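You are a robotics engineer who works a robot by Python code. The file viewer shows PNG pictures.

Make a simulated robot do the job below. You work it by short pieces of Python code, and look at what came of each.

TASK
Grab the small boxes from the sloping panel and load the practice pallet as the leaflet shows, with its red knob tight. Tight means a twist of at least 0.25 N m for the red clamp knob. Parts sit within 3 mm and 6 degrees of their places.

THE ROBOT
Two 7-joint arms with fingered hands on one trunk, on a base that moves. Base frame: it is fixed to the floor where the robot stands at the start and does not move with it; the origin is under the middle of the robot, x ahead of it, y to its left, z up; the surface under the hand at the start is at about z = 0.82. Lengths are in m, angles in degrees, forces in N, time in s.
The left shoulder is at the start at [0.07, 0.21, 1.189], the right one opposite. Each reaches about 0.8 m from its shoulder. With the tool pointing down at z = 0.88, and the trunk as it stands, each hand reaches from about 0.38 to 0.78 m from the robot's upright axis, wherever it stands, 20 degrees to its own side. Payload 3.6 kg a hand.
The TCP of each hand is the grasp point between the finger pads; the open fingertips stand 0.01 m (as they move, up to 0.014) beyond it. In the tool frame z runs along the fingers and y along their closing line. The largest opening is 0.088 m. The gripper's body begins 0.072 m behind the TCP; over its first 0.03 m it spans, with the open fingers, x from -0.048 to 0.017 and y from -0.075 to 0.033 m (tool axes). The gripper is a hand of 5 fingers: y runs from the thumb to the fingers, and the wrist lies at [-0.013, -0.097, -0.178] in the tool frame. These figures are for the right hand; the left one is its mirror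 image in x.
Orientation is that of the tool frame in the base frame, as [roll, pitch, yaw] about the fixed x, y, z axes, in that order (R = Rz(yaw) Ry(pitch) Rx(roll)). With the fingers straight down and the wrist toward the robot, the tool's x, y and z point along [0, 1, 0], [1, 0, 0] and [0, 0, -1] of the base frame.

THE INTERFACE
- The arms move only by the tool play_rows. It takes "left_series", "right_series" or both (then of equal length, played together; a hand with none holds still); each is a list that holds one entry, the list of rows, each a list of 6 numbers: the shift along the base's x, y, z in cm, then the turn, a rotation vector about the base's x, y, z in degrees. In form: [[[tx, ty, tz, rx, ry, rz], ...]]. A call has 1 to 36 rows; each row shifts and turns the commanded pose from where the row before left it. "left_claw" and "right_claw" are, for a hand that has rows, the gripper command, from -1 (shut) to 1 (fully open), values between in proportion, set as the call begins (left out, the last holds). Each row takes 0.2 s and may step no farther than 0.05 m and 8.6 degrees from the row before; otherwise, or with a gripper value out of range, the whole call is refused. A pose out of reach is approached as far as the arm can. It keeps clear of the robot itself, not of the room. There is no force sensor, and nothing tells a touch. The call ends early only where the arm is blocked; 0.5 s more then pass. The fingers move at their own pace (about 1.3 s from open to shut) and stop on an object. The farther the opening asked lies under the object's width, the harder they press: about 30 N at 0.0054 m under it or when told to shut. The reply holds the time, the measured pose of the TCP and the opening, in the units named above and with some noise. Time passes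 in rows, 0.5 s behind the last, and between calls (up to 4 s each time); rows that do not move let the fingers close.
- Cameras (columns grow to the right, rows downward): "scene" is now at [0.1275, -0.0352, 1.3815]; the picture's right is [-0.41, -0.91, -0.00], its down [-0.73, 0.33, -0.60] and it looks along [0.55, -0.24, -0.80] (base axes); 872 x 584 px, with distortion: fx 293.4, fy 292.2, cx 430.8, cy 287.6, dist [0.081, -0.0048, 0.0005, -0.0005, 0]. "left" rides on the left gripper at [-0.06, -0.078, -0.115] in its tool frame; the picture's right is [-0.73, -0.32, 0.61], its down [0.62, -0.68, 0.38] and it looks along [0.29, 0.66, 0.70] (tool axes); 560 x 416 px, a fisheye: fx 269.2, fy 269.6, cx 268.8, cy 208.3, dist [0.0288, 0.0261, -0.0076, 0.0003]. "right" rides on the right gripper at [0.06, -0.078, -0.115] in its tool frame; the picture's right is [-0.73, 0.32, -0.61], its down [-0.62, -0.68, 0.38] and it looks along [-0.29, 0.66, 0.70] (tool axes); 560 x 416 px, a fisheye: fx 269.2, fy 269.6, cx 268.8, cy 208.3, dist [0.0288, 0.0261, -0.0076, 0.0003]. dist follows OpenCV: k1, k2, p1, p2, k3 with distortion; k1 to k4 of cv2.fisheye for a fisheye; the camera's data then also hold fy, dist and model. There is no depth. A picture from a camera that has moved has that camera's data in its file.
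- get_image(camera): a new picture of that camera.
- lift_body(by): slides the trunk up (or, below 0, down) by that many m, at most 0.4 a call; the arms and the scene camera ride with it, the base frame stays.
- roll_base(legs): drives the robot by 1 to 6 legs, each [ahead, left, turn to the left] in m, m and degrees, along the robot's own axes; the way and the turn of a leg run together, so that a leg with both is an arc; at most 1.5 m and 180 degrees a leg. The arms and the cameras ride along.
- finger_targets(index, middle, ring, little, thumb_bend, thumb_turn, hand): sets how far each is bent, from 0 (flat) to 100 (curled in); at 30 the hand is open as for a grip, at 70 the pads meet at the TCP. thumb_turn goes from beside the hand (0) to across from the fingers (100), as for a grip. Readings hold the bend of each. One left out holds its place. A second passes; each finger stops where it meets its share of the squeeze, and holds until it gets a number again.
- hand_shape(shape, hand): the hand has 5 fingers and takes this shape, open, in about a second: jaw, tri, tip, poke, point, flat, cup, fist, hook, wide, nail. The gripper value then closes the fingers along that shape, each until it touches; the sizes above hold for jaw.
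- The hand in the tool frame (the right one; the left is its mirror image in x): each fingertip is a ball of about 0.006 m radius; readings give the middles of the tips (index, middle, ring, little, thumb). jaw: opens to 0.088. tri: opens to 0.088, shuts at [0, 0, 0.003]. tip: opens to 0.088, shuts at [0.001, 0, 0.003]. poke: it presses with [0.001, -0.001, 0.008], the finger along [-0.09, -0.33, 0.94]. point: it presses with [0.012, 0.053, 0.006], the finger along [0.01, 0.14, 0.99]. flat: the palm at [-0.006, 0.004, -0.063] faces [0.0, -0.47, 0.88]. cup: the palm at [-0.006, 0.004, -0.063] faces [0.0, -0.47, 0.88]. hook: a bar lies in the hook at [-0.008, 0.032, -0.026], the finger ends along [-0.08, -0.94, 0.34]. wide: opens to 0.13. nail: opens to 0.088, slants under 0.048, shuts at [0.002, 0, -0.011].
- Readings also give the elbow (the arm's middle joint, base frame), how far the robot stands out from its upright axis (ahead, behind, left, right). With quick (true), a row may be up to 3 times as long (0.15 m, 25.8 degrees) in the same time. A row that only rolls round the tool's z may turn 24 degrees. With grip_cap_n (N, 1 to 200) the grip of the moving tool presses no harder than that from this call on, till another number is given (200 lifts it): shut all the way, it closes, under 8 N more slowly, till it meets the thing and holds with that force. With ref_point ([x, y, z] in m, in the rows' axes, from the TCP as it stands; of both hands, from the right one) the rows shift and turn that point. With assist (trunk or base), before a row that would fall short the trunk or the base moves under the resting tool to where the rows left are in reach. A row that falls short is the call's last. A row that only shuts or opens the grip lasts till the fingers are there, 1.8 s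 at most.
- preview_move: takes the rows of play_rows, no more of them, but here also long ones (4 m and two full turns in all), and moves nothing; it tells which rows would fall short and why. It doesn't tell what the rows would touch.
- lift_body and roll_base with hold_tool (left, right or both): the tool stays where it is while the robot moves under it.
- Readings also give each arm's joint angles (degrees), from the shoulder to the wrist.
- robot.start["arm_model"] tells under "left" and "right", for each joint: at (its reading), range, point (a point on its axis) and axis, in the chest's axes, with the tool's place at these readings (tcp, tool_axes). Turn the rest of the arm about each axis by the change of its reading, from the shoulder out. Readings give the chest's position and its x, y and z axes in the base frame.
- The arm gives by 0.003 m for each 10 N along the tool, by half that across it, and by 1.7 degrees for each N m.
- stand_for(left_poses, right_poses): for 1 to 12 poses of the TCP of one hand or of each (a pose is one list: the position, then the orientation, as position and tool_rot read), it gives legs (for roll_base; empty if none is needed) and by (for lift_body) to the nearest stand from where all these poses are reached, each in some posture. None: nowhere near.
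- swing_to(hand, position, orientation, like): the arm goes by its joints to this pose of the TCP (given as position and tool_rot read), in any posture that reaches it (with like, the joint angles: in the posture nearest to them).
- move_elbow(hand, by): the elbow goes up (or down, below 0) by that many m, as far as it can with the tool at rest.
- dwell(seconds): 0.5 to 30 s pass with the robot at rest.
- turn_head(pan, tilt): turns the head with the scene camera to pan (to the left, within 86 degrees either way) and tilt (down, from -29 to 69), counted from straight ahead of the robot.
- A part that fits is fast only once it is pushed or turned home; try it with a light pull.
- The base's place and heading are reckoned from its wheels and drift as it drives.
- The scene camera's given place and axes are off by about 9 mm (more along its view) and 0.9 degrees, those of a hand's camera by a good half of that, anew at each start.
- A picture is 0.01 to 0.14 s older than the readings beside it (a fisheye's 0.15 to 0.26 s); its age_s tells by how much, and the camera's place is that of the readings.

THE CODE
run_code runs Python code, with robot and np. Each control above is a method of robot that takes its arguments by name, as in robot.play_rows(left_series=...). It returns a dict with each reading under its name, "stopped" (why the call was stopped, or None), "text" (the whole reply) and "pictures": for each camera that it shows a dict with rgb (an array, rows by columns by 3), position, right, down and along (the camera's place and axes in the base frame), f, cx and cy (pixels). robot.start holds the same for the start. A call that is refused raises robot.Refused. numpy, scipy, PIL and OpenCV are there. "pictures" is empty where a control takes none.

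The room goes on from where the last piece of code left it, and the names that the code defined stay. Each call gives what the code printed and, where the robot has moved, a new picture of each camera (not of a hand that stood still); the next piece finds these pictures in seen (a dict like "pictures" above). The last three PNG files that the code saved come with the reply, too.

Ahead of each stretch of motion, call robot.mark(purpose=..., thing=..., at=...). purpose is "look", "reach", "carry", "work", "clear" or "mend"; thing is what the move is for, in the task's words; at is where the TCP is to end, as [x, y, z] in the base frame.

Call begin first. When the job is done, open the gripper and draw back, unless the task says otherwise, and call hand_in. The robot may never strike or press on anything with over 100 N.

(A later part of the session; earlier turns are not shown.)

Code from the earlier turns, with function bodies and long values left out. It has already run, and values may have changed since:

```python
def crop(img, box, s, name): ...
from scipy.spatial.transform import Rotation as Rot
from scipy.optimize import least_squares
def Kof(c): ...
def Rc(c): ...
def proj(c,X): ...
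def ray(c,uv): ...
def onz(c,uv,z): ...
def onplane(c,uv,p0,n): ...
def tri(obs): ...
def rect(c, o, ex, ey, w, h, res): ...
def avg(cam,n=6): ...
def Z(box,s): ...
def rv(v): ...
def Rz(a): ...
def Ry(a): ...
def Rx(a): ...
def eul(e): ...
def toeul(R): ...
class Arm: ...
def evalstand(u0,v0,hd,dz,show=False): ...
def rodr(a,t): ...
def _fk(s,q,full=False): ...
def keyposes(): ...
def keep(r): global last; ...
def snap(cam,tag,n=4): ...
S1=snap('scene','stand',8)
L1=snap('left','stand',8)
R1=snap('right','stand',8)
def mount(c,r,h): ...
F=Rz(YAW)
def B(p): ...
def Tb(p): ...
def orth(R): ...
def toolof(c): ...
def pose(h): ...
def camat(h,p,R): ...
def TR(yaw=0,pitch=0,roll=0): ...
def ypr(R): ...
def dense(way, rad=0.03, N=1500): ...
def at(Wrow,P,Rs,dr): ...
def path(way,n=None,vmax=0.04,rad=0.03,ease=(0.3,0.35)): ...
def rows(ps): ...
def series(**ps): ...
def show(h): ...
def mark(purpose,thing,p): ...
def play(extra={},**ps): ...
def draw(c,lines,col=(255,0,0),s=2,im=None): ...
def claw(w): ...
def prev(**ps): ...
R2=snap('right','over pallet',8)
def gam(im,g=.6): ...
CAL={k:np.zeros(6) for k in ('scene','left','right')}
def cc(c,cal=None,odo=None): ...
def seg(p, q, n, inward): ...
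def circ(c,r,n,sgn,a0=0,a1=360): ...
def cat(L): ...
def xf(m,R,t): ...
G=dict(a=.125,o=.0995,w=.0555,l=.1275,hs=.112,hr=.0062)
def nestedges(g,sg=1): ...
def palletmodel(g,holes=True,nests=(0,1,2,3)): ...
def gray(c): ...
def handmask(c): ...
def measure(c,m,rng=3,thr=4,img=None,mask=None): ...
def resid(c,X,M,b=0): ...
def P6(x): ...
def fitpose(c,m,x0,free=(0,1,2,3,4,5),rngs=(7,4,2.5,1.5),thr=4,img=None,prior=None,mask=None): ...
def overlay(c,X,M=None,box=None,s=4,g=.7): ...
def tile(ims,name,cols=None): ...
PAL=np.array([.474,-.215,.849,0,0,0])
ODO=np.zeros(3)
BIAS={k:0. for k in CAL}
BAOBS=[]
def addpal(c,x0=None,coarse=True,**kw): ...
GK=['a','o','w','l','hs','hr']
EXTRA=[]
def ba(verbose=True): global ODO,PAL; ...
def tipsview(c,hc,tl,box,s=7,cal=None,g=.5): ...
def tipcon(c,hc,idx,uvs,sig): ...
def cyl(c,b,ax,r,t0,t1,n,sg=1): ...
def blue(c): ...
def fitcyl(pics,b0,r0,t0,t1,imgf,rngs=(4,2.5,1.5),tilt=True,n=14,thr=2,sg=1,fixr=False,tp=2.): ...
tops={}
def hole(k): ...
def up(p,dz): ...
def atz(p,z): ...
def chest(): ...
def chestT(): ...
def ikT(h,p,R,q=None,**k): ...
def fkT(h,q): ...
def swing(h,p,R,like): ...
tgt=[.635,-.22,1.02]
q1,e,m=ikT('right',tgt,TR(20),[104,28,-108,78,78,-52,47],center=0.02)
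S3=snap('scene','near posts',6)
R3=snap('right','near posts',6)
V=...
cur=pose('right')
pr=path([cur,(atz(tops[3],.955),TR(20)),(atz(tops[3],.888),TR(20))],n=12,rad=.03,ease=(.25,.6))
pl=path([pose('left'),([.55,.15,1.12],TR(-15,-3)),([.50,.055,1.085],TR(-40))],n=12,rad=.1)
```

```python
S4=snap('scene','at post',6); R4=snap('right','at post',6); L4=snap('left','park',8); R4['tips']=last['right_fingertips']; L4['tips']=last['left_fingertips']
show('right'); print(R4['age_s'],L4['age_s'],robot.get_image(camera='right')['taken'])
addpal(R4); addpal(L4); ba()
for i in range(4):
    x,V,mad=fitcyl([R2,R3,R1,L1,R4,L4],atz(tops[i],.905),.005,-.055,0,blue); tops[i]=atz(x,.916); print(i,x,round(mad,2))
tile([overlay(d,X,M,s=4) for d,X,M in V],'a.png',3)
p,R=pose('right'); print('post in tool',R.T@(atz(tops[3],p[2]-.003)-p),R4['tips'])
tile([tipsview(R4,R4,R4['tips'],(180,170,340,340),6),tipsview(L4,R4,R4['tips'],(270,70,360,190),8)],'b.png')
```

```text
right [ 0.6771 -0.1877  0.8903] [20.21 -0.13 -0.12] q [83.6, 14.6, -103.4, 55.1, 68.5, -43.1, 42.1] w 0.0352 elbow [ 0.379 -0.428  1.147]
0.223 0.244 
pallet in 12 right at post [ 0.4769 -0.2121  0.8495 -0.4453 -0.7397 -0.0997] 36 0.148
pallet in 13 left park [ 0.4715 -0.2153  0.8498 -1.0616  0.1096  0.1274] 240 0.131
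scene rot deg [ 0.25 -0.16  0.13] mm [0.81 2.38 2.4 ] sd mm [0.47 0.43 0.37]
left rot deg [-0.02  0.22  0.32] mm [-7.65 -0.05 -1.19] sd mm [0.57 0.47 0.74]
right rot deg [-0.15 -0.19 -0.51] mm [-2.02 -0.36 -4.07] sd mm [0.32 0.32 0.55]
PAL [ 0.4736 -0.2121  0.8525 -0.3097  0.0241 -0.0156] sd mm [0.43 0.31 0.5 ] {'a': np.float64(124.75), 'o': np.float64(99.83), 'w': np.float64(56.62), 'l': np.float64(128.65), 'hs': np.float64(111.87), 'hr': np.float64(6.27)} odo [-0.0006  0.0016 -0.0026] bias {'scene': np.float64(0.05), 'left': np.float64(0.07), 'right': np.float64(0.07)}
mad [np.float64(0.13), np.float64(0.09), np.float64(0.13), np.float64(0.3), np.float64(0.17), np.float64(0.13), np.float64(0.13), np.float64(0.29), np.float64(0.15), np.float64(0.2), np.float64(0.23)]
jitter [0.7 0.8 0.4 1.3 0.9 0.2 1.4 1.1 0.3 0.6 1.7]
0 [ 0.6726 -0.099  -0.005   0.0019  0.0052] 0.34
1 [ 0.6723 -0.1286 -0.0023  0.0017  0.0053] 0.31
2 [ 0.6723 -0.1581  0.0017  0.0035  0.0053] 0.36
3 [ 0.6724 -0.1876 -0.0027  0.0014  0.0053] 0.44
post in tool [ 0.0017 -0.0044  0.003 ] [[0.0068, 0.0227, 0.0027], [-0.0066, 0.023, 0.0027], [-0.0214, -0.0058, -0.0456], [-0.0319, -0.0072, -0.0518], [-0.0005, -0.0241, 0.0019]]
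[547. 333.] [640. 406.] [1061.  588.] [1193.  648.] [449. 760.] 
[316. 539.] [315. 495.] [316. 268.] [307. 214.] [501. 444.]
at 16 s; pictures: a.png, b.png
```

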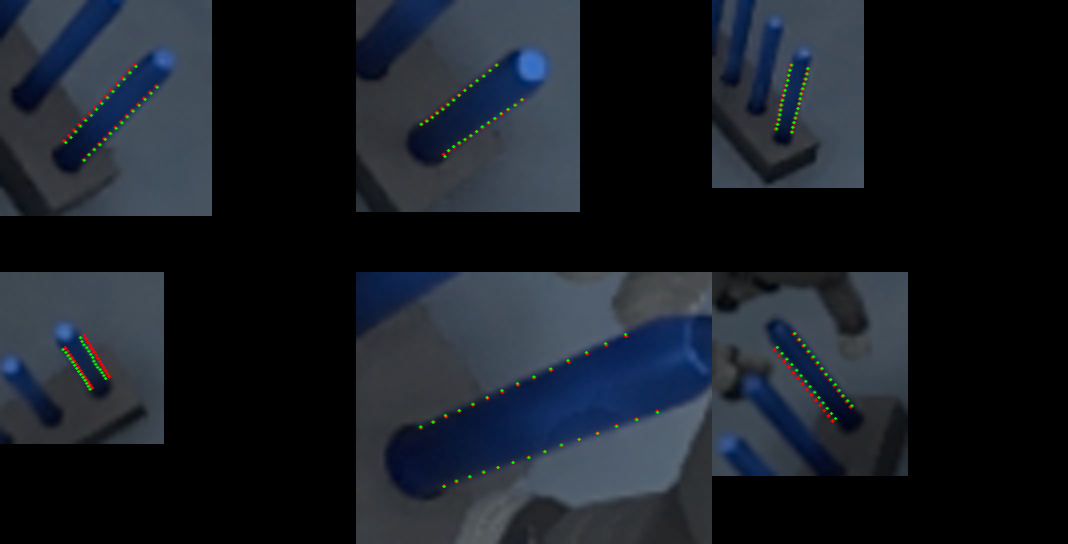

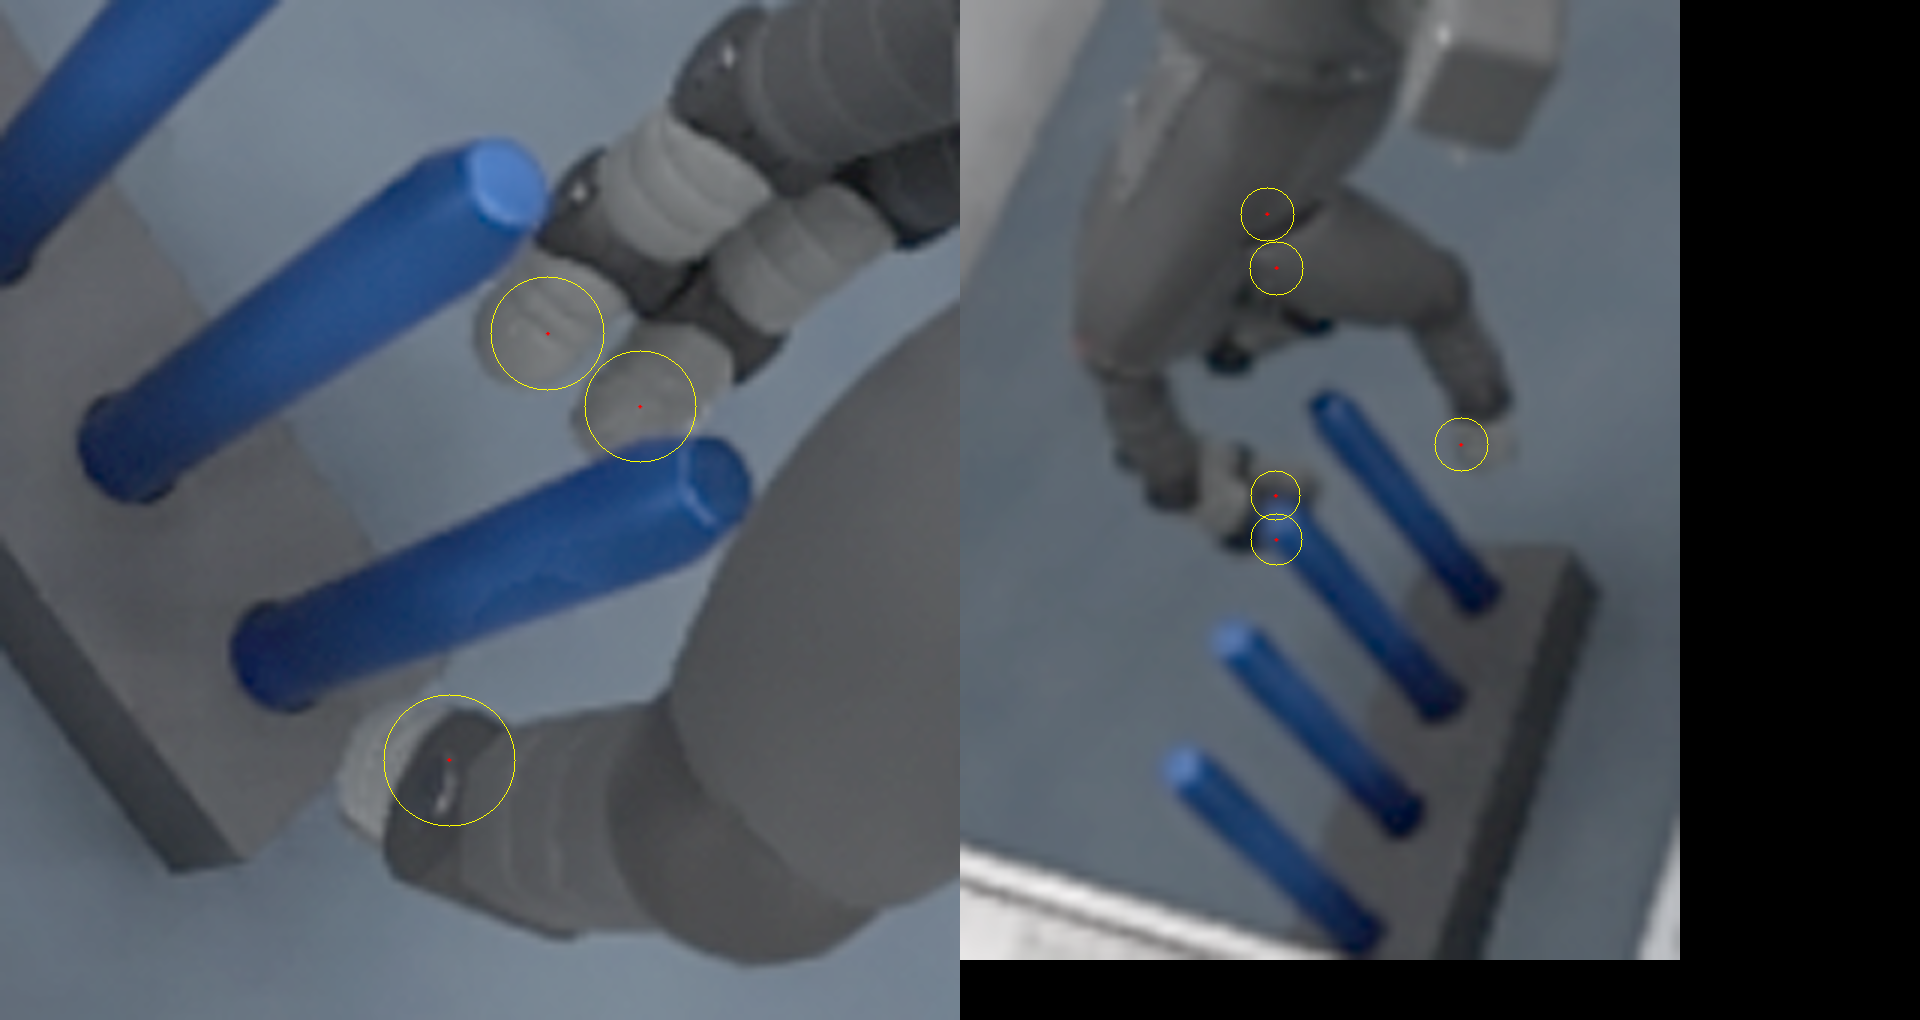

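```python
r=keep(robot.dwell(seconds=0.6)); print(r['time'])
S5=snap('scene','at post',6); R5=snap('right','at post',6); L5=snap('left','park',8); R5['tips']=last['right_fingertips']; L5['tips']=last['left_fingertips']
show('right'); show('left')
for c in (R4,R5,L4,L5,S4,S5): addpal(c)
BAOBS[:]=[o for o in BAOBS if o[0]['id'] not in (R4['id'],L4['id'],S4['id'])]
```

```text
16.3
right [ 0.6772 -0.1876  0.8903] [20.2  -0.13 -0.12] q [83.6, 14.5, -103.4, 55.1, 68.4, -43.1, 42.1] w 0.0352 elbow [ 0.379 -0.428  1.147]
left [0.5007 0.0542 1.084 ] [-39.69  -0.23  -0.25] q [113.8, 54.8, -108.6, 97.3, 109.1, -52.5, -9.3] w 0.0877 elbow [0.168 0.258 1.26 ]
pallet in 12 right at post [ 0.4738 -0.212   0.8514 -0.4025 -0.8973 -0.2516] 35 0.166
pallet in 15 right at post [ 0.4737 -0.2121  0.8525 -0.4191 -0.7932 -0.3134] 36 0.129
pallet in 13 left park [ 0.4728 -0.2124  0.8523 -0.6116  0.3903  0.0482] 240 0.136
pallet in 16 left park [ 0.4788 -0.2098  0.8533  0.0736  0.15    0.0427] 240 0.126
pallet in 11 scene at post [ 0.4738 -0.2121  0.8526 -0.3148  0.0906 -0.0521] 240 0.148
pallet in 14 scene at post [ 0.4738 -0.2122  0.8525 -0.3116  0.0924 -0.0541] 240 0.144
at 16 s; pictures: scene
```

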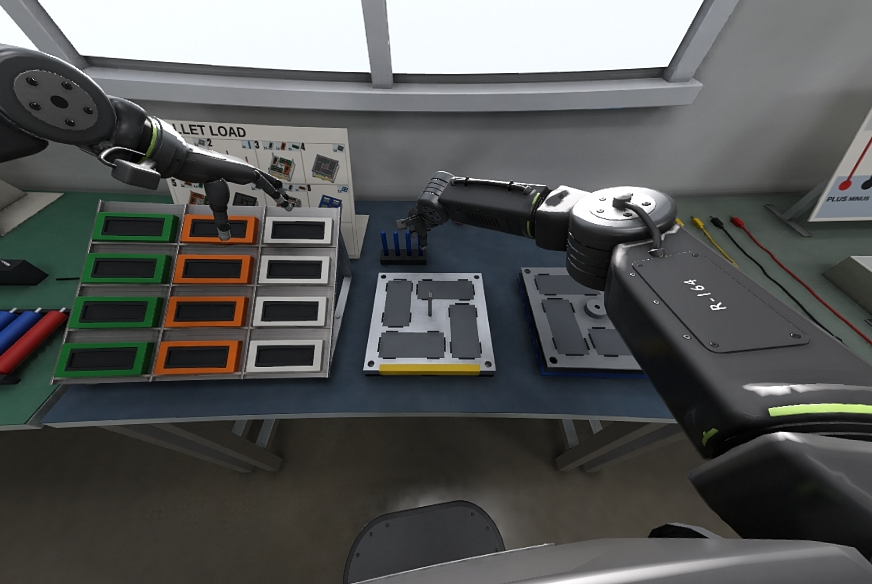

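```python
R2['jit']=8; R3['jit']=10
def ba(verbose=True,intr=False):
    global PAL,ODO
    n=len(BAOBS); js=np.array([o[0].get('jit',1) for o in BAOBS])[:,None]
    def unpack(z):
        cal={k:z[6*i:6*i+6]*np.array([.005]*3+[.003]*3)*(1.7 if k=='scene' else 1) for i,k in enumerate(CAL)}
        pal=np.r_[np.array([.474,-.215,.849])+z[18:21]*.01,z[21],z[22]*.03,z[23]*.03]
        g={k:dict(a=.125,o=.0995,w=.0555,l=.1275,hs=.112,hr=.0062)[k]+z[24+i]*.003 for i,k in enumerate(GK)}
        return cal,pal,g,z[30:33]*[.002,.002,.003],{k:z[33+i]*.2 for i,k in enumerate(CAL)},z[36:].reshape(n,6)*np.array([.0003]*3+[.00015]*3)*js
    def f(z,parts=False):
        cal,pal,g,odo,b,jit=unpack(z); R,t=P6(pal); E=[]; cache={}
        for (c,kw,M),j in zip(BAOBS,jit):
            key=str(kw)
            if key not in cache: cache[key]=palletmodel(g,**kw)[0]@R.T+t
            E.append(resid(cc(c,cal[c['cam']]+j,odo if c['tag']=='start' else None),cache[key],M,b[c['cam']]))
        if parts: return E
        e=np.concatenate(E)/.3; e=np.sign(e)*np.sqrt(np.log1p(e*e))*.7
        return np.concatenate([e,z]+[x(cal) for x in EXTRA])
    s=least_squares(f,np.zeros(36+6*n),max_nfev=40)
    cal,PAL,g,ODO,b,jit=unpack(s.x); CAL.update(cal); G.update(g); BIAS.update(b)
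    sd=np.sqrt(np.diag(np.linalg.inv(s.jac.T@s.jac)))
    if verbose:
        for i,k in enumerate(CAL): print(k,'rot deg',np.degrees(CAL[k][:3]).round(2),'mm',(CAL[k][3:]*1e3).round(2),'sd mm',(sd[6*i+3:6*i+6]*3).round(2))
        print('PAL',PAL,'sd mm',(sd[18:21]*10).round(2),{k:round(float(v)*1e3,2) for k,v in G.items()},'odo',ODO)
        print([(o[0]['id'],o[0]['cam'][0],round(float(1.48*np.median(np.abs(e))),2),round(float(j),1)) for o,e,j in zip(BAOBS,f(s.x,True),np.sqrt((s.x[36:].reshape(n,6)**2).mean(1)))])
    return jit
jit=ba()
for o,j in zip(BAOBS,jit):
    if o[0].get('jit'): print(o[0]['id'],np.degrees(j[:3]).round(2),(j[3:]*1e3).round(1))
for f in EXTRA: print(f(CAL).round(1))
for i in range(4):
    x,V,mad=fitcyl([R1,L1,R5,L5,S1],atz(tops[i],.905),.005,-.055,0,blue); tops[i]=atz(x,.916); print(i,x,round(mad,2))
p,R=pose('right'); print('post in tool',R.T@(atz(tops[3],p[2]-.003)-p),R4['tips'])
R_,t_=P6(PAL); M=[o[2] for o in BAOBS if o[0] is R5][0]
tile([overlay(cc(R5),palletmodel(G)[0]@R_.T+t_,M,box=(0,190,190,416),s=6)],'a.png')
tile([tipsview(R5,R5,R5['tips'],(180,170,340,340),5),tipsview(L5,R5,R5['tips'],(270,70,360,190),8)],'b.png')
```

```text
scene rot deg [ 0.14 -0.18  0.05] mm [0.49 1.69 5.47] sd mm [0.51 0.41 0.37]
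left rot deg [-0.44  0.26 -0.07] mm [-5.05 -0.87 -0.21] sd mm [0.54 0.47 0.69]
right rot deg [-0.12 -0.11 -0.7 ] mm [-0.96 -0.66 -1.  ] sd mm [0.32 0.32 0.55]
PAL [ 0.4766 -0.212   0.8523 -0.4245 -0.0202 -0.0076] sd mm [0.44 0.35 0.51] {'a': 124.42, 'o': 99.68, 'w': 56.67, 'l': 128.46, 'hs': 111.66, 'hr': 6.36} odo [ 0.0001  0.0012 -0.0026]
[(0, 's', 0.11, 0.6), (2, 'r', 0.08, 0.6), (3, 's', 0.12, 0.2), (4, 'l', 0.09, 0.5), (5, 'r', 0.1, 0.6), (6, 's', 0.11, 0.1), (8, 'r', 0.09, 0.4), (10, 'r', 0.1, 0.7), (9, 's', 0.14, 0.1), (15, 'r', 0.2, 0.1), (16, 'l', 0.14, 0.4), (14, 's', 0.14, 0.1)]
8 [-0.07 -0.05  0.04] [ 0.3 -0.4  0.7]
10 [-0.06  0.08  0.1 ] [ 1.5 -0.  -1.5]
[ 0.4  0.3 -0.1 -0.6]
[ 0.1  0.2 -0.1 -0.5 -0.  -0.2]
[ 0.4 -0.5 -0.  -0.1  0.8  0. ]
[-0.5  0.9 -0.4 -0.1]
[-1.5  1.  -1.2  0.2 -0.9  0.8]
0 [ 0.6764 -0.099  -0.0036 -0.0001  0.0053] 0.35
1 [ 0.6761 -0.1288 -0.0042 -0.0013  0.0053] 0.28
2 [ 0.6759 -0.1585  0.0001  0.0004  0.0054] 0.27
3 [ 0.6757 -0.1883 -0.0022 -0.0004  0.0054] 0.29
post in tool [-0.0001 -0.0016  0.003 ] [[0.0068, 0.0227, 0.0027], [-0.0066, 0.023, 0.0027], [-0.0214, -0.0058, -0.0456], [-0.0319, -0.0072, -0.0518], [-0.0005, -0.0241, 0.0019]]
[450. 281.] [529. 343.] [887. 498.] [1000.  549.] [366. 644.] 
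[303. 555.] [302. 511.] [301. 283.] [291. 229.] [487. 459.]
at 16 s; pictures: a.png, b.png
```

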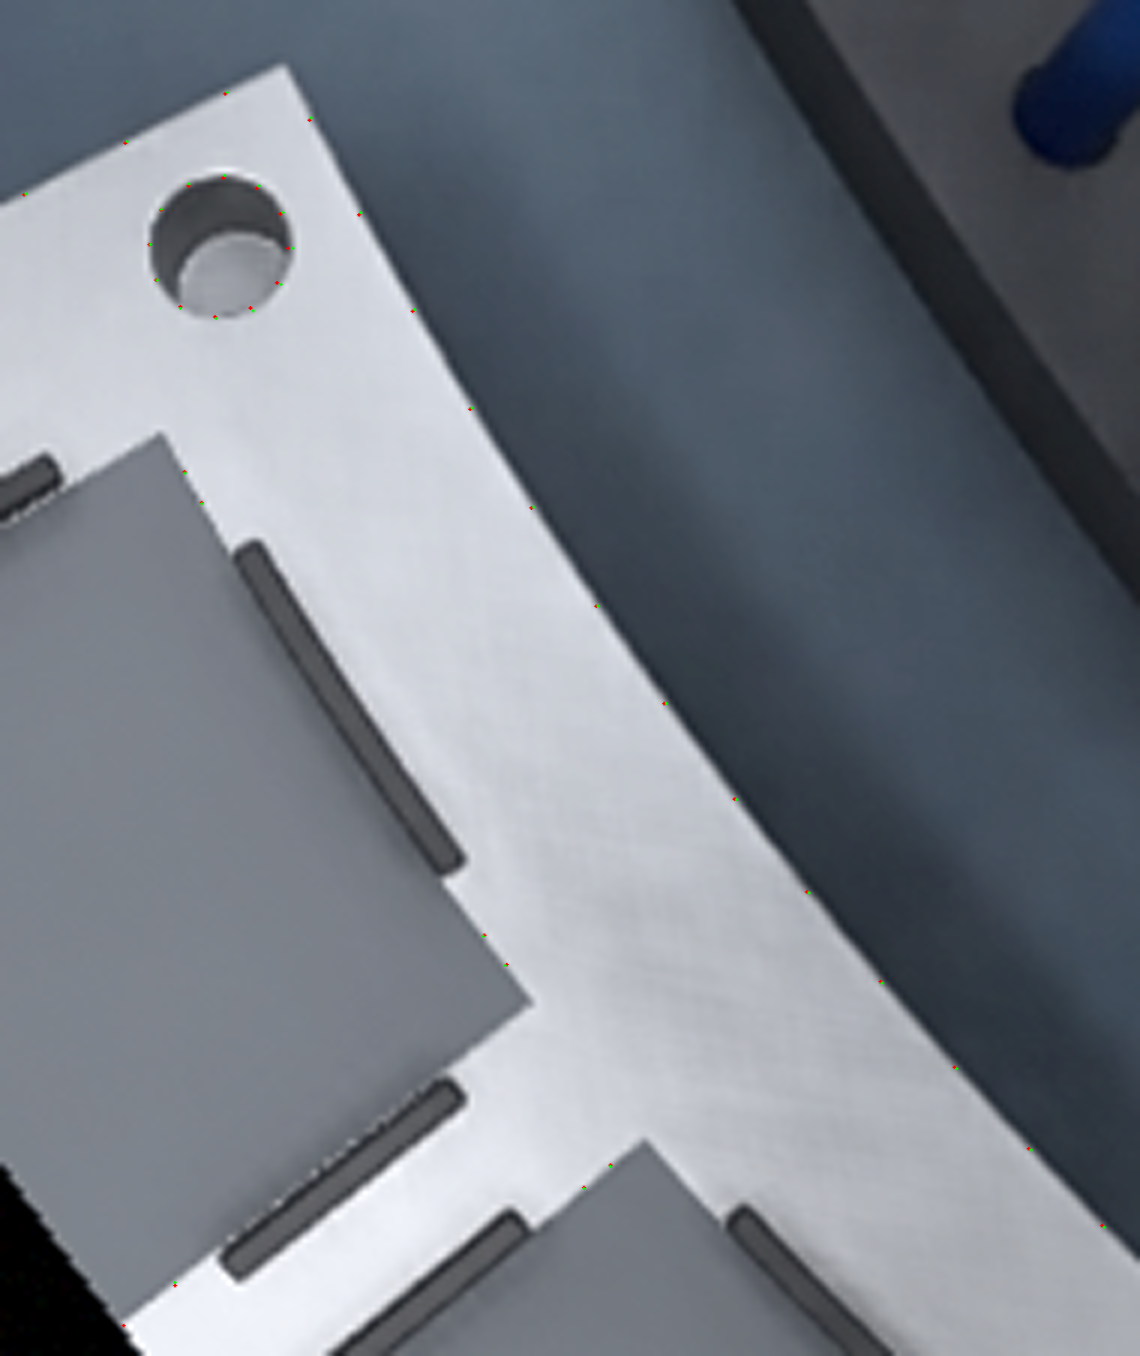

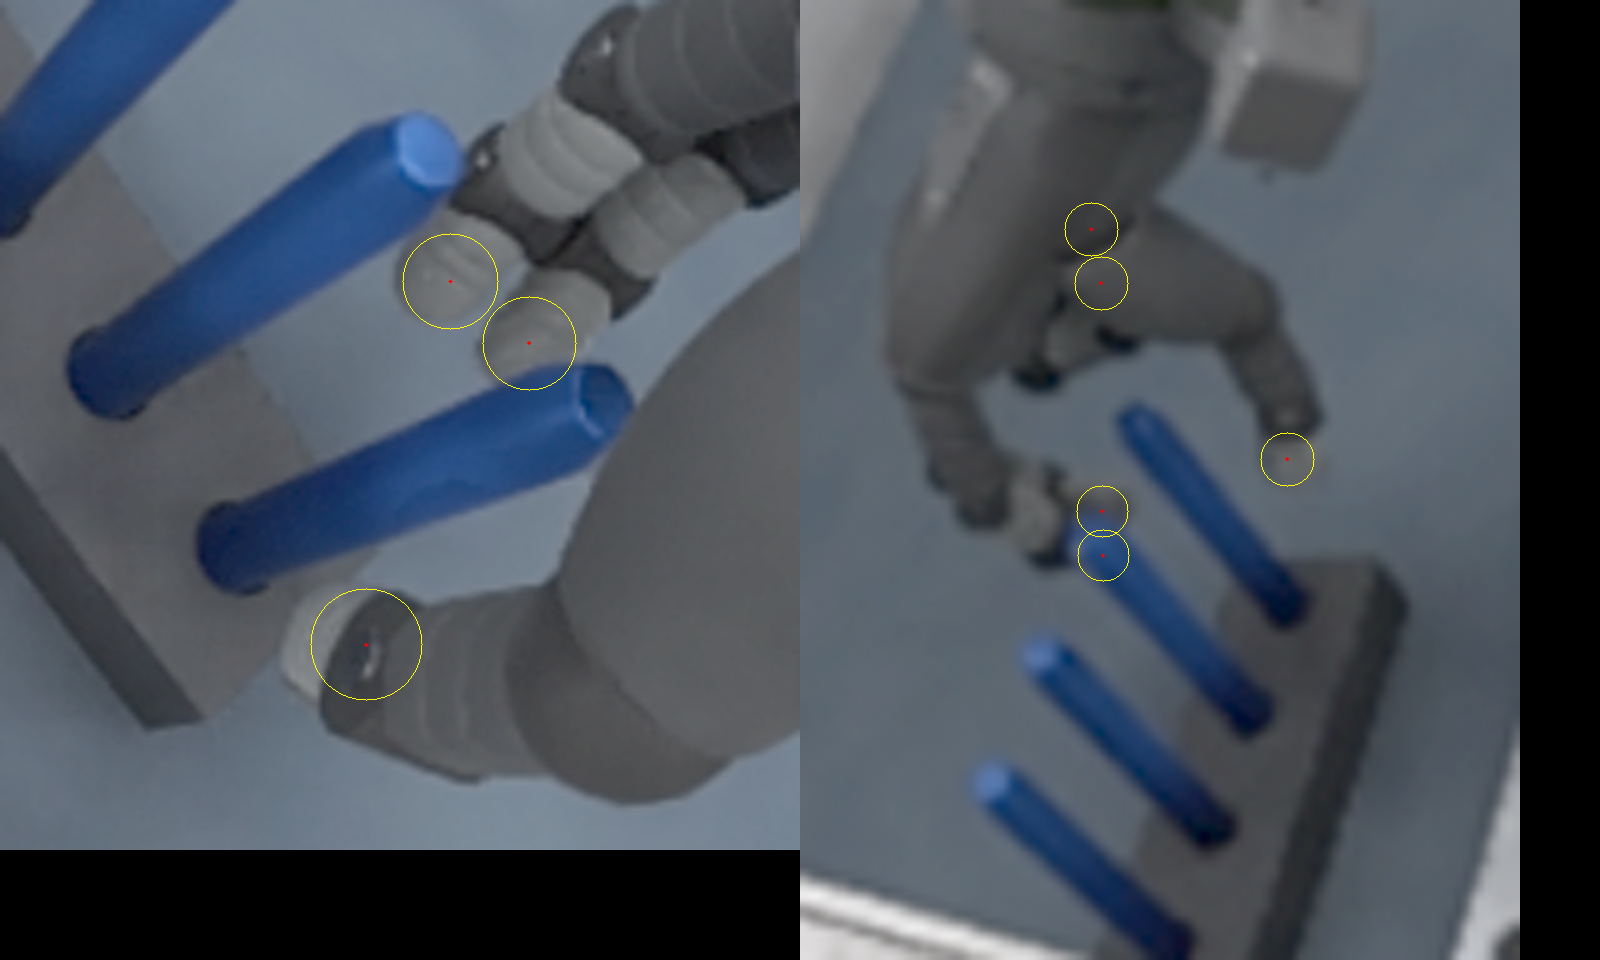

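```python
CMD={'right':(np.array([.6760,-.1881,.8902]),TR(20.29)),'left':(np.array([.50,.055,1.085]),TR(-40))}
def go(extra={},hold=2,check=True,**ps):
    ps={h:p+[p[-1]]*hold for h,p in ps.items()}
    if check:
        r=robot.preview_move(**series(**ps))
        if 'fall short' in r['text']: raise Exception(r['text'][:500])
    r=play(extra,**ps)
    for h,p in ps.items(): CMD[h]=(np.array(p[-1][0]),p[-1][1])
    if r['stopped']: raise Exception('stopped: '+str(r['stopped'])+r['text'][:300])
    return r
def grip(h,v,**k):
    return keep(robot.play_rows(**{h+'_series':[[[0.]*6]],h+'_claw':float(v)},**k))
def err(h):
    p,R=pose(h); e=p-CMD[h][0]; a=np.degrees(Rot.from_matrix(R@CMD[h][1].T).as_rotvec())
    print(h,'at',p.round(4),ypr(R).round(1),'meas-cmd mm',(e*1e3).round(1),'deg',a.round(2),'w',last[h+'_width'],'q',np.round(last[h+'_joint angles']).astype(int).tolist(),'t',last['time']); return e,a
mark('reach','blue corner post',CMD['right'][0])
r=grip('right',-1); print(r['time'],r['right_width'],r['right_fingertips']); err('right')
if 0.003<r['right_width']<0.016:
    p0,R0_=CMD['right']; h=hole('FR')
    pr=path([(p0,R0_),(up(p0,.065),R0_,.03),([.53,-.29,.96],TR(45),.08),(atz(h,.94),TR(75))],vmax=.035,ease=(.35,.35))
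    print(len(pr),[tuple((p[0]-p0).round(4)) for p in pr[:7]])
    mark('carry','blue corner post to the front right hole',pr[-1][0])
    go(right=pr); err('right'); print(last['right_fingertips'])
```

```text
19.0 0.0043 [[0.0051, -0.0025, 0.0], [-0.0082, 0.0084, 0.0039], [-0.021, -0.0067, -0.0515], [-0.0298, -0.0064, -0.0575], [0.0005, -0.0078, 0.0006]]
right at [ 0.6759 -0.187   0.8901] [20.3 -0.3 -0.1] meas-cmd mm [-0.1  1.1 -0.1] deg [-0.02 -0.33 -0.04] w 0.0043 q [84, 15, -104, 56, 68, -43, 43] t 19.0
17 [(np.float64(0.0), np.float64(0.0), np.float64(0.0)), (np.float64(0.0), np.float64(0.0), np.float64(0.0049)), (np.float64(0.0), np.float64(0.0), np.float64(0.019)), (np.float64(-0.0003), np.float64(-0.0002), np.float64(0.041)), (np.float64(-0.0084), np.float64(-0.0059), np.float64(0.0601)), (np.float64(-0.0311), np.float64(-0.0217), np.float64(0.066)), (np.float64(-0.0595), np.float64(-0.0415), np.float64(0.067))]
right at [ 0.3637 -0.3205  0.9394] [75.  -0.1 -0.2] meas-cmd mm [-0.4  2.3 -0.6] deg [ 0.04 -0.18  0.02] w 0.0029 q [92, 72, -109, 135, 80, -40, -4] t 23.6
[[0.0051, -0.0045, -0.002], [-0.0073, 0.0056, 0.0031], [-0.0216, -0.003, -0.0562], [-0.031, -0.0045, -0.0596], [-0.0011, -0.0114, 0.0016]]
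at 24 s; pictures: scene, right
```

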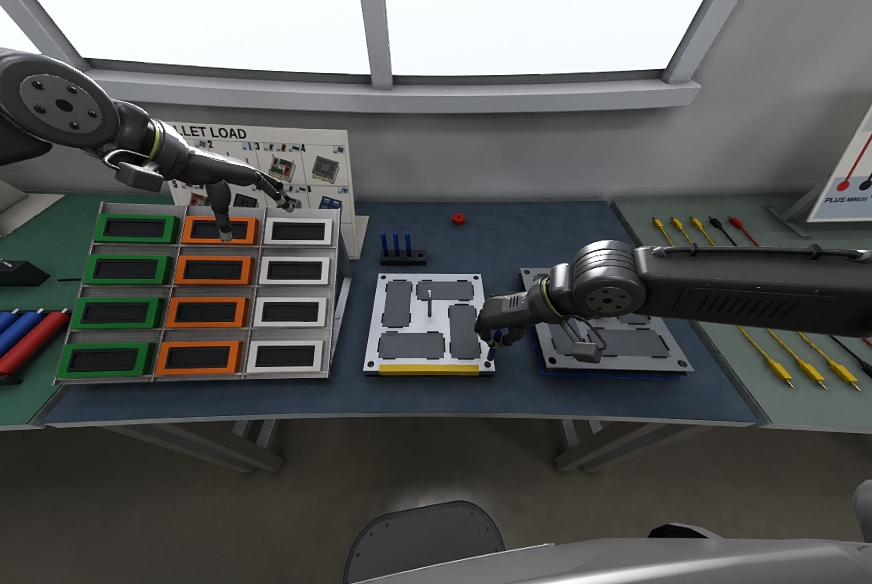

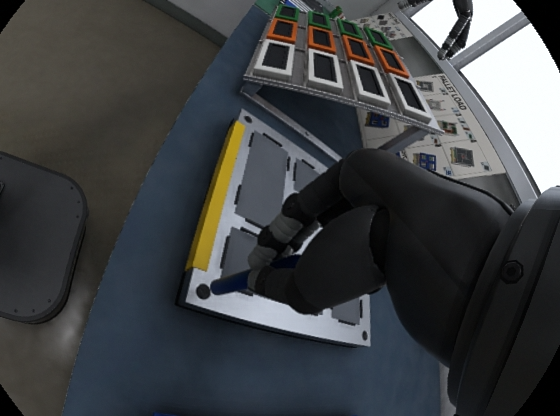

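```python
S6=snap('scene','post1 held',6); R6=snap('right','post1 held',6); L6=snap('left','post1 held',8); R6['tips']=last['right_fingertips']
tile([tipsview(R6,R6,R6['tips'],(170,200,340,330),8,g=.45)],'a.png')
tile([tipsview(S6,R6,R6['tips'],(460,290,540,380),9),tipsview(L6,R6,R6['tips'],(460,20,560,110),9)],'b.png')
```

```text
[735. 492.] [864. 492.] [1655.  470.] [1787.  558.] [739. 635.] 
[326. 492.] [275. 436.] [388. 210.] [405. 159.] [363. 482.] 
[478.  82.] [394. 138.] [ 270. -235.] [ 205. -261.] [445.  73.]
at 24 s; pictures: a.png, b.png
```

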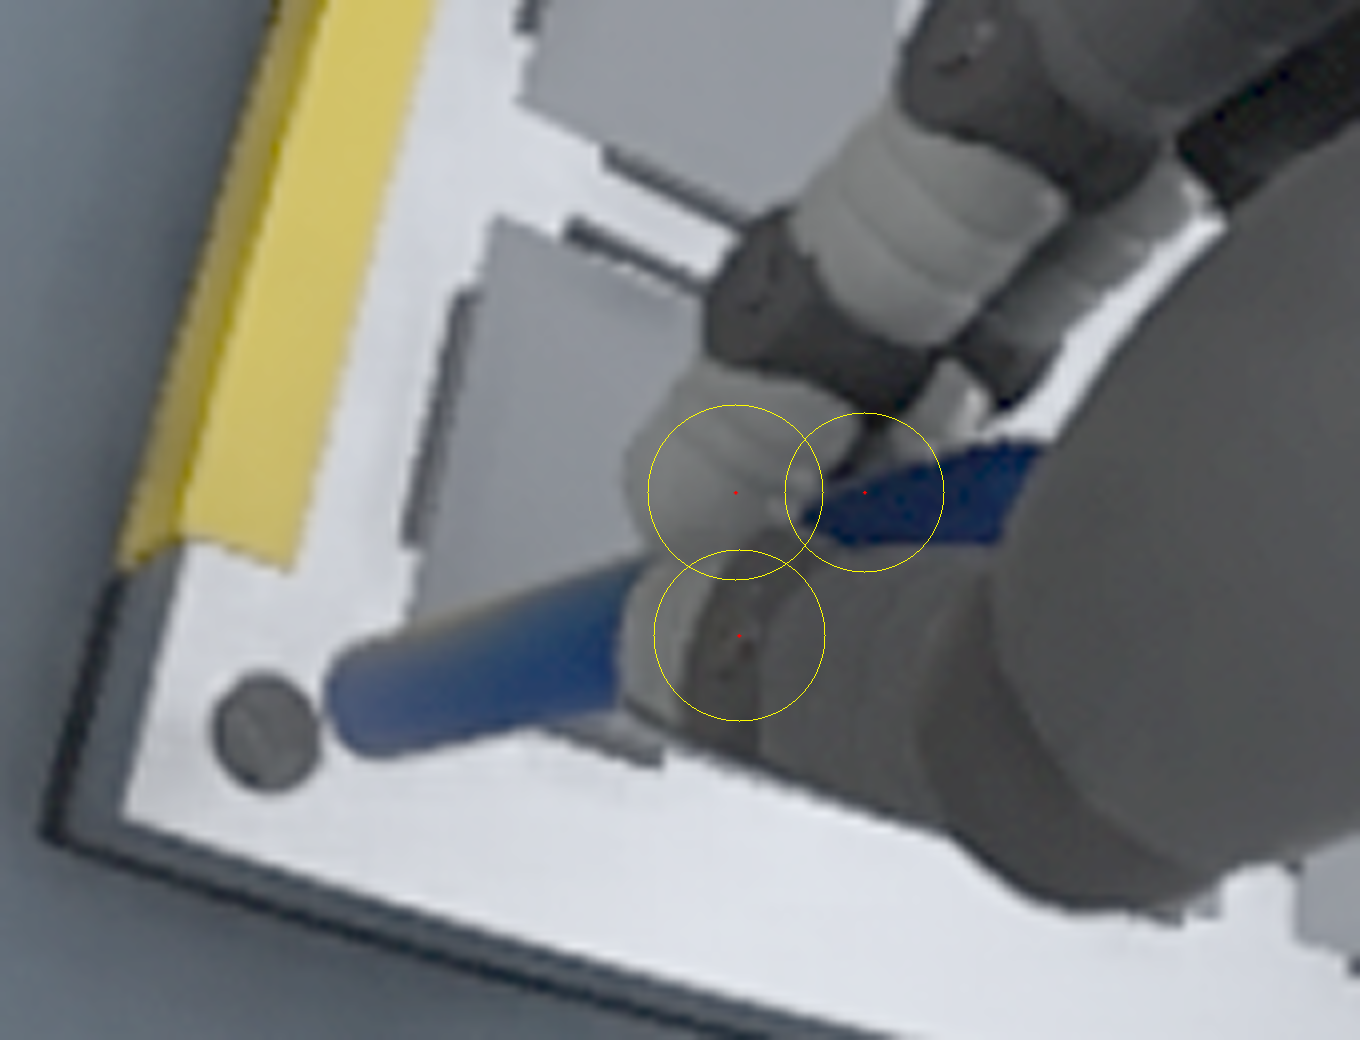

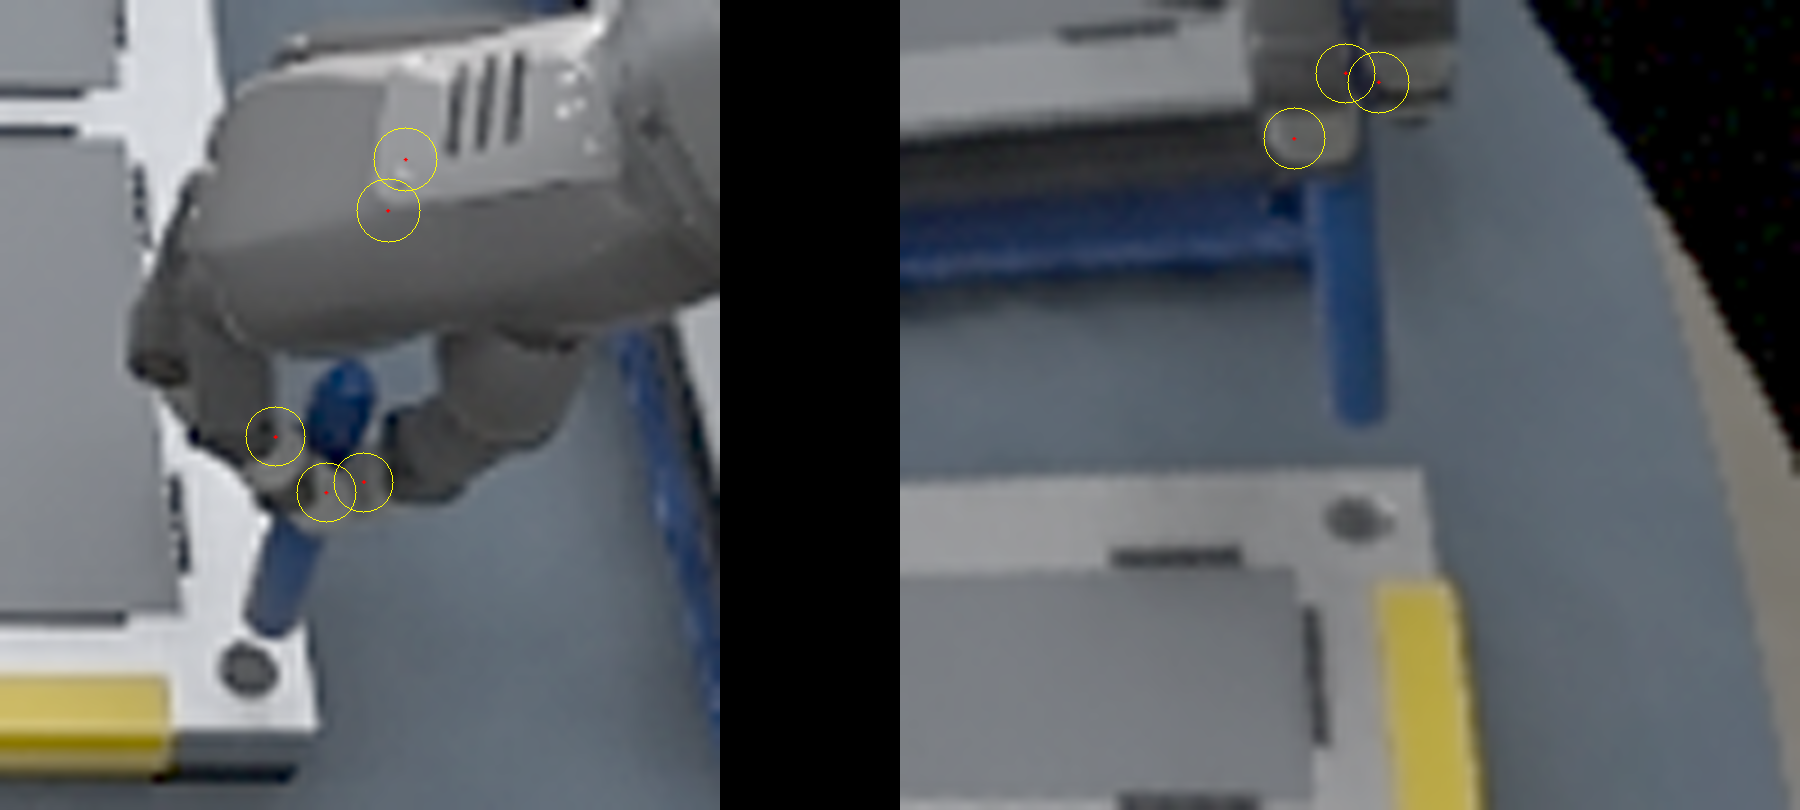

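```python
HB={'right':[[(560,180),(510,200),(420,160),(360,143),(330,155),(290,190),(255,228),(243,262),(240,295),(290,322),(325,320),(390,300),(410,345),(450,375),(445,416),(560,416)]]}
HB['left']=[[(0,185),(50,205),(120,165),(195,146),(225,160),(275,188),(278,215),(250,235),(285,295),(322,315),(340,350),(325,368),(280,358),(235,335),(175,305),(150,350),(112,385),(122,416),(0,416)]]
R6['block']=HB['right']+[[(208,275),(250,265),(250,295),(210,300)]]; S6['block']=[[(470,290),(560,270),(560,350),(500,362),(484,362),(470,335)]]
for c in (R6,L6,S6): addpal(c)
ba()
tip,e=tri([(cc(R6),Z((170,200),8)(378,704)),(cc(S6),Z((460,290),9)(271,615)),(cc(L6),Z((460,20),9)(1360-900,412))]); print('tip',tip,e)
def fitrod(items,x,rngs=(3,2,1.5),thr=2,r0=.0054):
    # items: (picture, t0, t1); x=[u,v,z of foot, du, dv, r]
    x=np.array(x,float); fr=[0,1,3,4,5]; sc=np.array([.001,.001,.01,.01,.001])
    mod=lambda d,x,t0,t1:cyl(d,x[:3],[x[3],x[4],1],x[5],t0,t1,10)
    ds=[cc(c) for c,_,_ in items]
    def add(z): y=x.copy(); y[fr]+=z*sc; return y
    for rg in rngs:
        Ms=[measure(d,mod(d,x,a,b),rg,thr,blue(c),mask=np.ones(c['rgb'].shape[:2],np.uint8)) for (c,a,b),d in zip(items,ds)]
        f=lambda z:np.concatenate([resid(d,mod(d,add(z),a,b)[0],M) for (c,a,b),d,M in zip(items,ds,Ms)]+[add(z)[3:5]/.1*.3,[(add(z)[5]-r0)/.0003*.3]])
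        s=least_squares(f,np.zeros(5),loss='soft_l1',f_scale=.3); x=add(s.x)
    mad=1.48*np.median(np.abs(s.fun[:-3])); sd=np.sqrt(np.diag(np.linalg.inv(s.jac.T@s.jac)))*sc*mad
    print('rod',x.round(4),'tilt deg',np.degrees(x[3:5]).round(1),'sd',(sd[:2]*1e3).round(2),np.degrees(sd[2:4]).round(2),'mad',round(mad,2))
    return x,[overlay(d,mod(d,x,a,b)[0],M,s=7) for (c,a,b),d,M in zip(items,ds,Ms)]
x,ims=fitrod([(R6,.004,.03),(S6,.006,.034),(L6,.004,.045)],np.r_[tip,0,0,.0054]); tile(ims,'a.png')
print('hole',hole('FR')); p,R=pose('right'); print('tip in tool',R.T@(x[:3]-p))
```

```text
pallet in 18 right post1 held [ 0.4762 -0.214   0.8521 -0.4439  0.066  -0.0946] 116 0.139
pallet in 19 left post1 held [ 0.475  -0.2112  0.8515 -0.4188 -0.0176  0.0952] 240 0.139
pallet in 17 scene post1 held [ 0.4765 -0.212   0.8525 -0.3954  0.1815  0.0219] 202 0.136
scene rot deg [ 0.13 -0.09  0.15] mm [1.87 1.92 5.89] sd mm [0.38 0.37 0.26]
left rot deg [-0.38  0.24  0.09] mm [-5.41 -0.99  0.74] sd mm [0.46 0.41 0.53]
right rot deg [-0.21 -0.15 -0.59] mm [-0.9  -0.47 -0.03] sd mm [0.29 0.28 0.38]
PAL [ 0.4773 -0.2125  0.8511 -0.2857 -0.0136 -0.0156] sd mm [0.22 0.21 0.43] {'a': 124.64, 'o': 99.78, 'w': 56.69, 'l': 128.57, 'hs': 111.84, 'hr': 6.3} odo [-0.0004  0.0013 -0.0024]
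[(0, 's', 0.11, 0.7), (2, 'r', 0.08, 0.7), (3, 's', 0.11, 0.3), (4, 'l', 0.09, 0.1), (5, 'r', 0.13, 0.9), (6, 's', 0.11, 0.2), (8, 'r', 0.08, 0.3), (10, 'r', 0.1, 0.7), (9, 's', 0.13, 0.2), (15, 'r', 0.29, 0.5), (16, 'l', 0.15, 1.9), (14, 's', 0.14, 0.2), (18, 'r', 0.14, 0.4), (19, 'l', 0.15, 2.0), (17, 's', 0.14, 0.1)]
tip [ 0.3647 -0.3246  0.8755] [0.58016069591347, 0.5066283734375605, 0.8762429281870848]
rod [ 0.3651 -0.3253  0.8755  0.0015 -0.0183  0.0045] tilt deg [ 0.1 -1. ] sd [0.64 0.46] [1.2  1.22] mad 0.58
hole [ 0.3649 -0.3238  0.8511]
tip in tool [-0.0024 -0.0044  0.0639]
at 24 s; pictures: a.png
```

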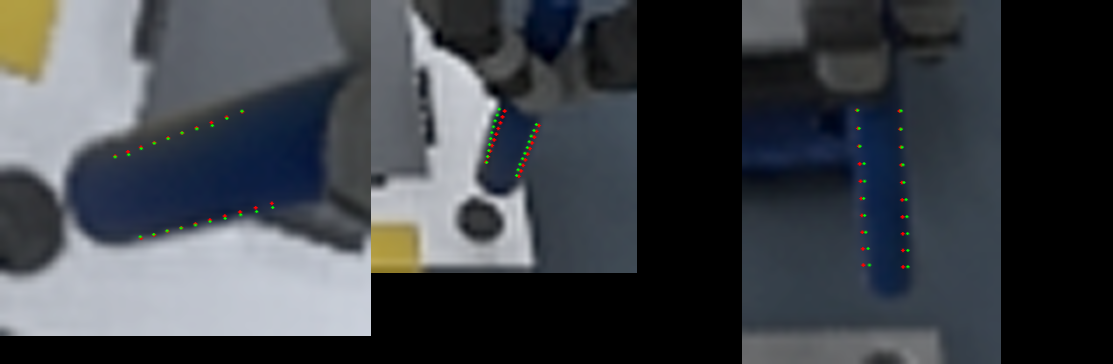

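```python
_cc0=cc
def register(c,model=None,ref=None,rngs=(4,2.5,1.5),img=None,prior=(.002,.002,.002,.25,.15,.15),**kw):
    ref=PAL if ref is None else ref
    d=_cc0(c); x,M=fitpose(d,palletmodel(G,**kw) if model is None else model,ref,rngs=rngs,prior=np.array(prior),img=img)
    R1_,t1=P6(x); R0__,t0=P6(ref); Q=R0__@R1_.T; R=Rc(d)@Q.T
    d.update(position=Q@(d['position']-t1)+t0,right=R[0],down=R[1],along=R[2]); c['reg']=d; c['regM']=M
    print('reg',c['id'],c['cam'],((x-ref)*[1e3,1e3,1e3,1,1,1]).round(2),M['ok'].sum(),round(M['mad'],2)); return d
def cr(c): return c['reg'] if 'reg' in c else cc(c)
def red(c): return -c['rgb'][...,0].astype(np.float32)
def fitrod(items,x,rngs=(3,2,1.5),thr=2,r0=.0053,imgf=red,s=7):
    x=np.array(x,float); fr=[0,1,3,4,5]; sc=np.array([.001,.001,.01,.01,.001]); zoom=s
    mod=lambda d,x,t0,t1:cyl(d,x[:3],[x[3],x[4],1],x[5],t0,t1,12)
    ds=[cr(c) for c,_,_ in items]
    def add(z): y=x.copy(); y[fr]+=z*sc; return y
    for rg in rngs:
        Ms=[measure(d,mod(d,x,a,b),rg,thr,imgf(c),mask=np.ones(c['rgb'].shape[:2],np.uint8)) for (c,a,b),d in zip(items,ds)]
        f=lambda z:np.concatenate([resid(d,mod(d,add(z),a,b)[0],M) for (c,a,b),d,M in zip(items,ds,Ms)]+[add(z)[3:5]/.1*.3,[(add(z)[5]-r0)/.0003*.3]])
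        s=least_squares(f,np.zeros(5),loss='soft_l1',f_scale=.3); x=add(s.x)
    mad=1.48*np.median(np.abs(s.fun[:-3])); sd=np.sqrt(np.diag(np.linalg.inv(s.jac.T@s.jac)))*sc*mad
    print('rod',x.round(4),'tilt deg',np.degrees(x[3:5]).round(1),'sd',(sd[:2]*1e3).round(2),np.degrees(sd[2:4]).round(2),'mad',round(mad,2))
    return x,[overlay(d,np.vstack([mod(d,x,a,b)[0],circ(x[:3],x[5],16,1)[0]]),M,s=zoom) for (c,a,b),d,M in zip(items,ds,Ms)]
for c in (R6,S6,L6): register(c)
tip,e=tri([(cr(R6),Z((170,200),8)(378,704)),(cr(S6),Z((460,290),9)(271,615)),(cr(L6),Z((460,20),9)(1360-900,412))]); print('tip',tip,e)
x,ims=fitrod([(R6,.004,.034),(S6,.006,.034),(L6,.004,.045)],np.r_[tip,0,0,.0053],s=9); tile(ims,'a.png')
print('tip-hole',x[:3]-hole('FR'))
```

```text
reg 18 right [-0.21 -0.33  0.27 -0.04 -0.02 -0.03] 116 0.13
reg 17 scene [0.   0.02 0.13 0.02 0.14 0.03] 202 0.13
reg 19 left [-0.93  0.42 -0.33  0.01  0.04  0.03] 240 0.14
tip [ 0.365  -0.3247  0.8756] [0.3936943354396105, 0.2642022994843159, 0.4037474458098322]
rod [ 0.3652 -0.3245  0.8756  0.0254 -0.0165  0.0054] tilt deg [ 1.5 -0.9] sd [0.24 0.19] [0.6  0.46] mad 0.3
tip-hole [ 0.0003 -0.0007  0.0245]
at 24 s; pictures: a.png
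```

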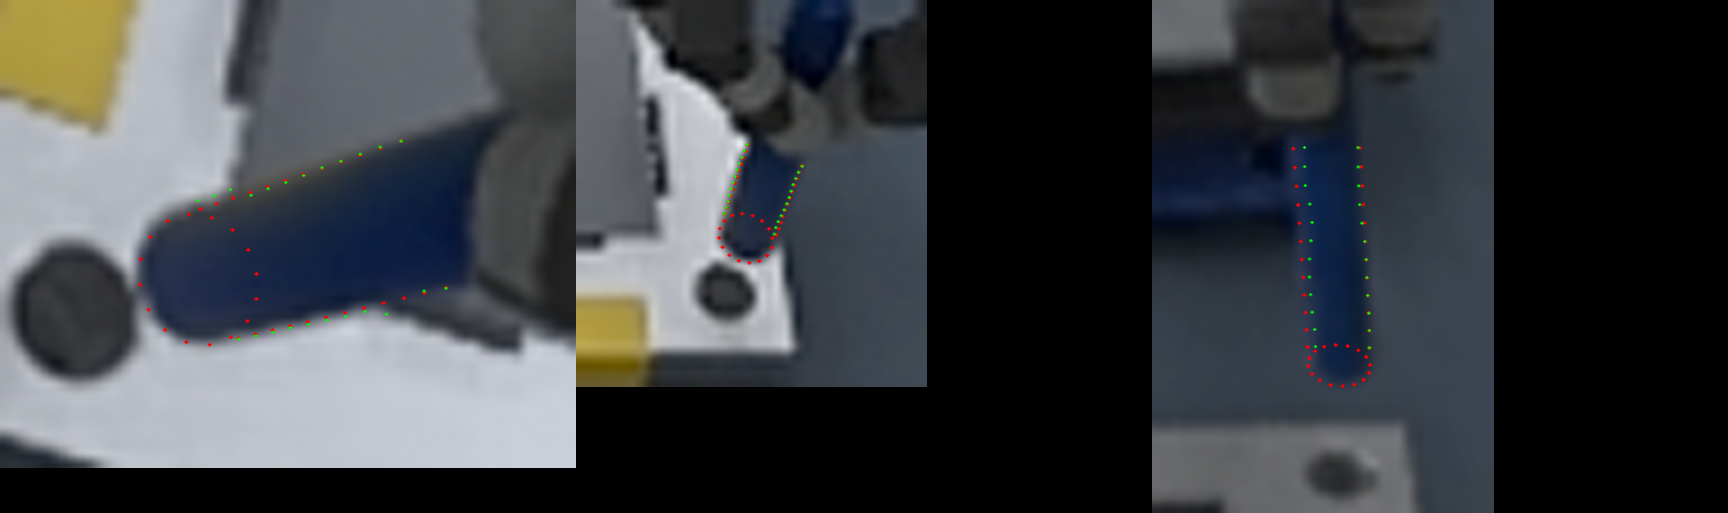

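```python
def about(ps,c,rotv,d):
    """pose ps turned by rotv (deg) about point c and shifted by d"""
    Q=rv(np.radians(rotv)); return (Q@(ps[0]-c)+c+np.array(d),Q@ps[1])
p,R=pose('right'); TIP=R.T@(x[:3]-p); AX=R.T@np.array([x[3],x[4],1])
tg=about(CMD['right'],x[:3],[-.6,-1.0,0],[-.0003,.0007,-.022])
mark('carry','blue corner post into the front right hole',tg[0])
go(right=path([CMD['right'],tg],n=5)); err('right')
R7=snap('right','post1 mouth',5); R7['block']=R6['block']; d=register(R7)
p,R=pose('right'); tip=p+R@TIP; print(tip-hole('FR'))
tile([overlay(d,np.vstack([circ(tip,.0054,24,1)[0],circ(hole('FR'),G['hr'],24,1)[0]]),box=(180,250,270,320),s=12)],'a.png')
```

```text
right at [ 0.362  -0.3209  0.918 ] [75.1 -0.  -0.9] meas-cmd mm [-0.7  0.5  0.1] deg [0.36 0.09 0.13] w 0.0031 q [89, 70, -110, 134, 74, -38, -2] t 25.1
reg 20 right [-1.29 -1.53  1.13  0.03 -0.03  0.11] 107 0.11
[-0.0006 -0.0015  0.0032]
at 25 s; pictures: scene, right, a.png
```

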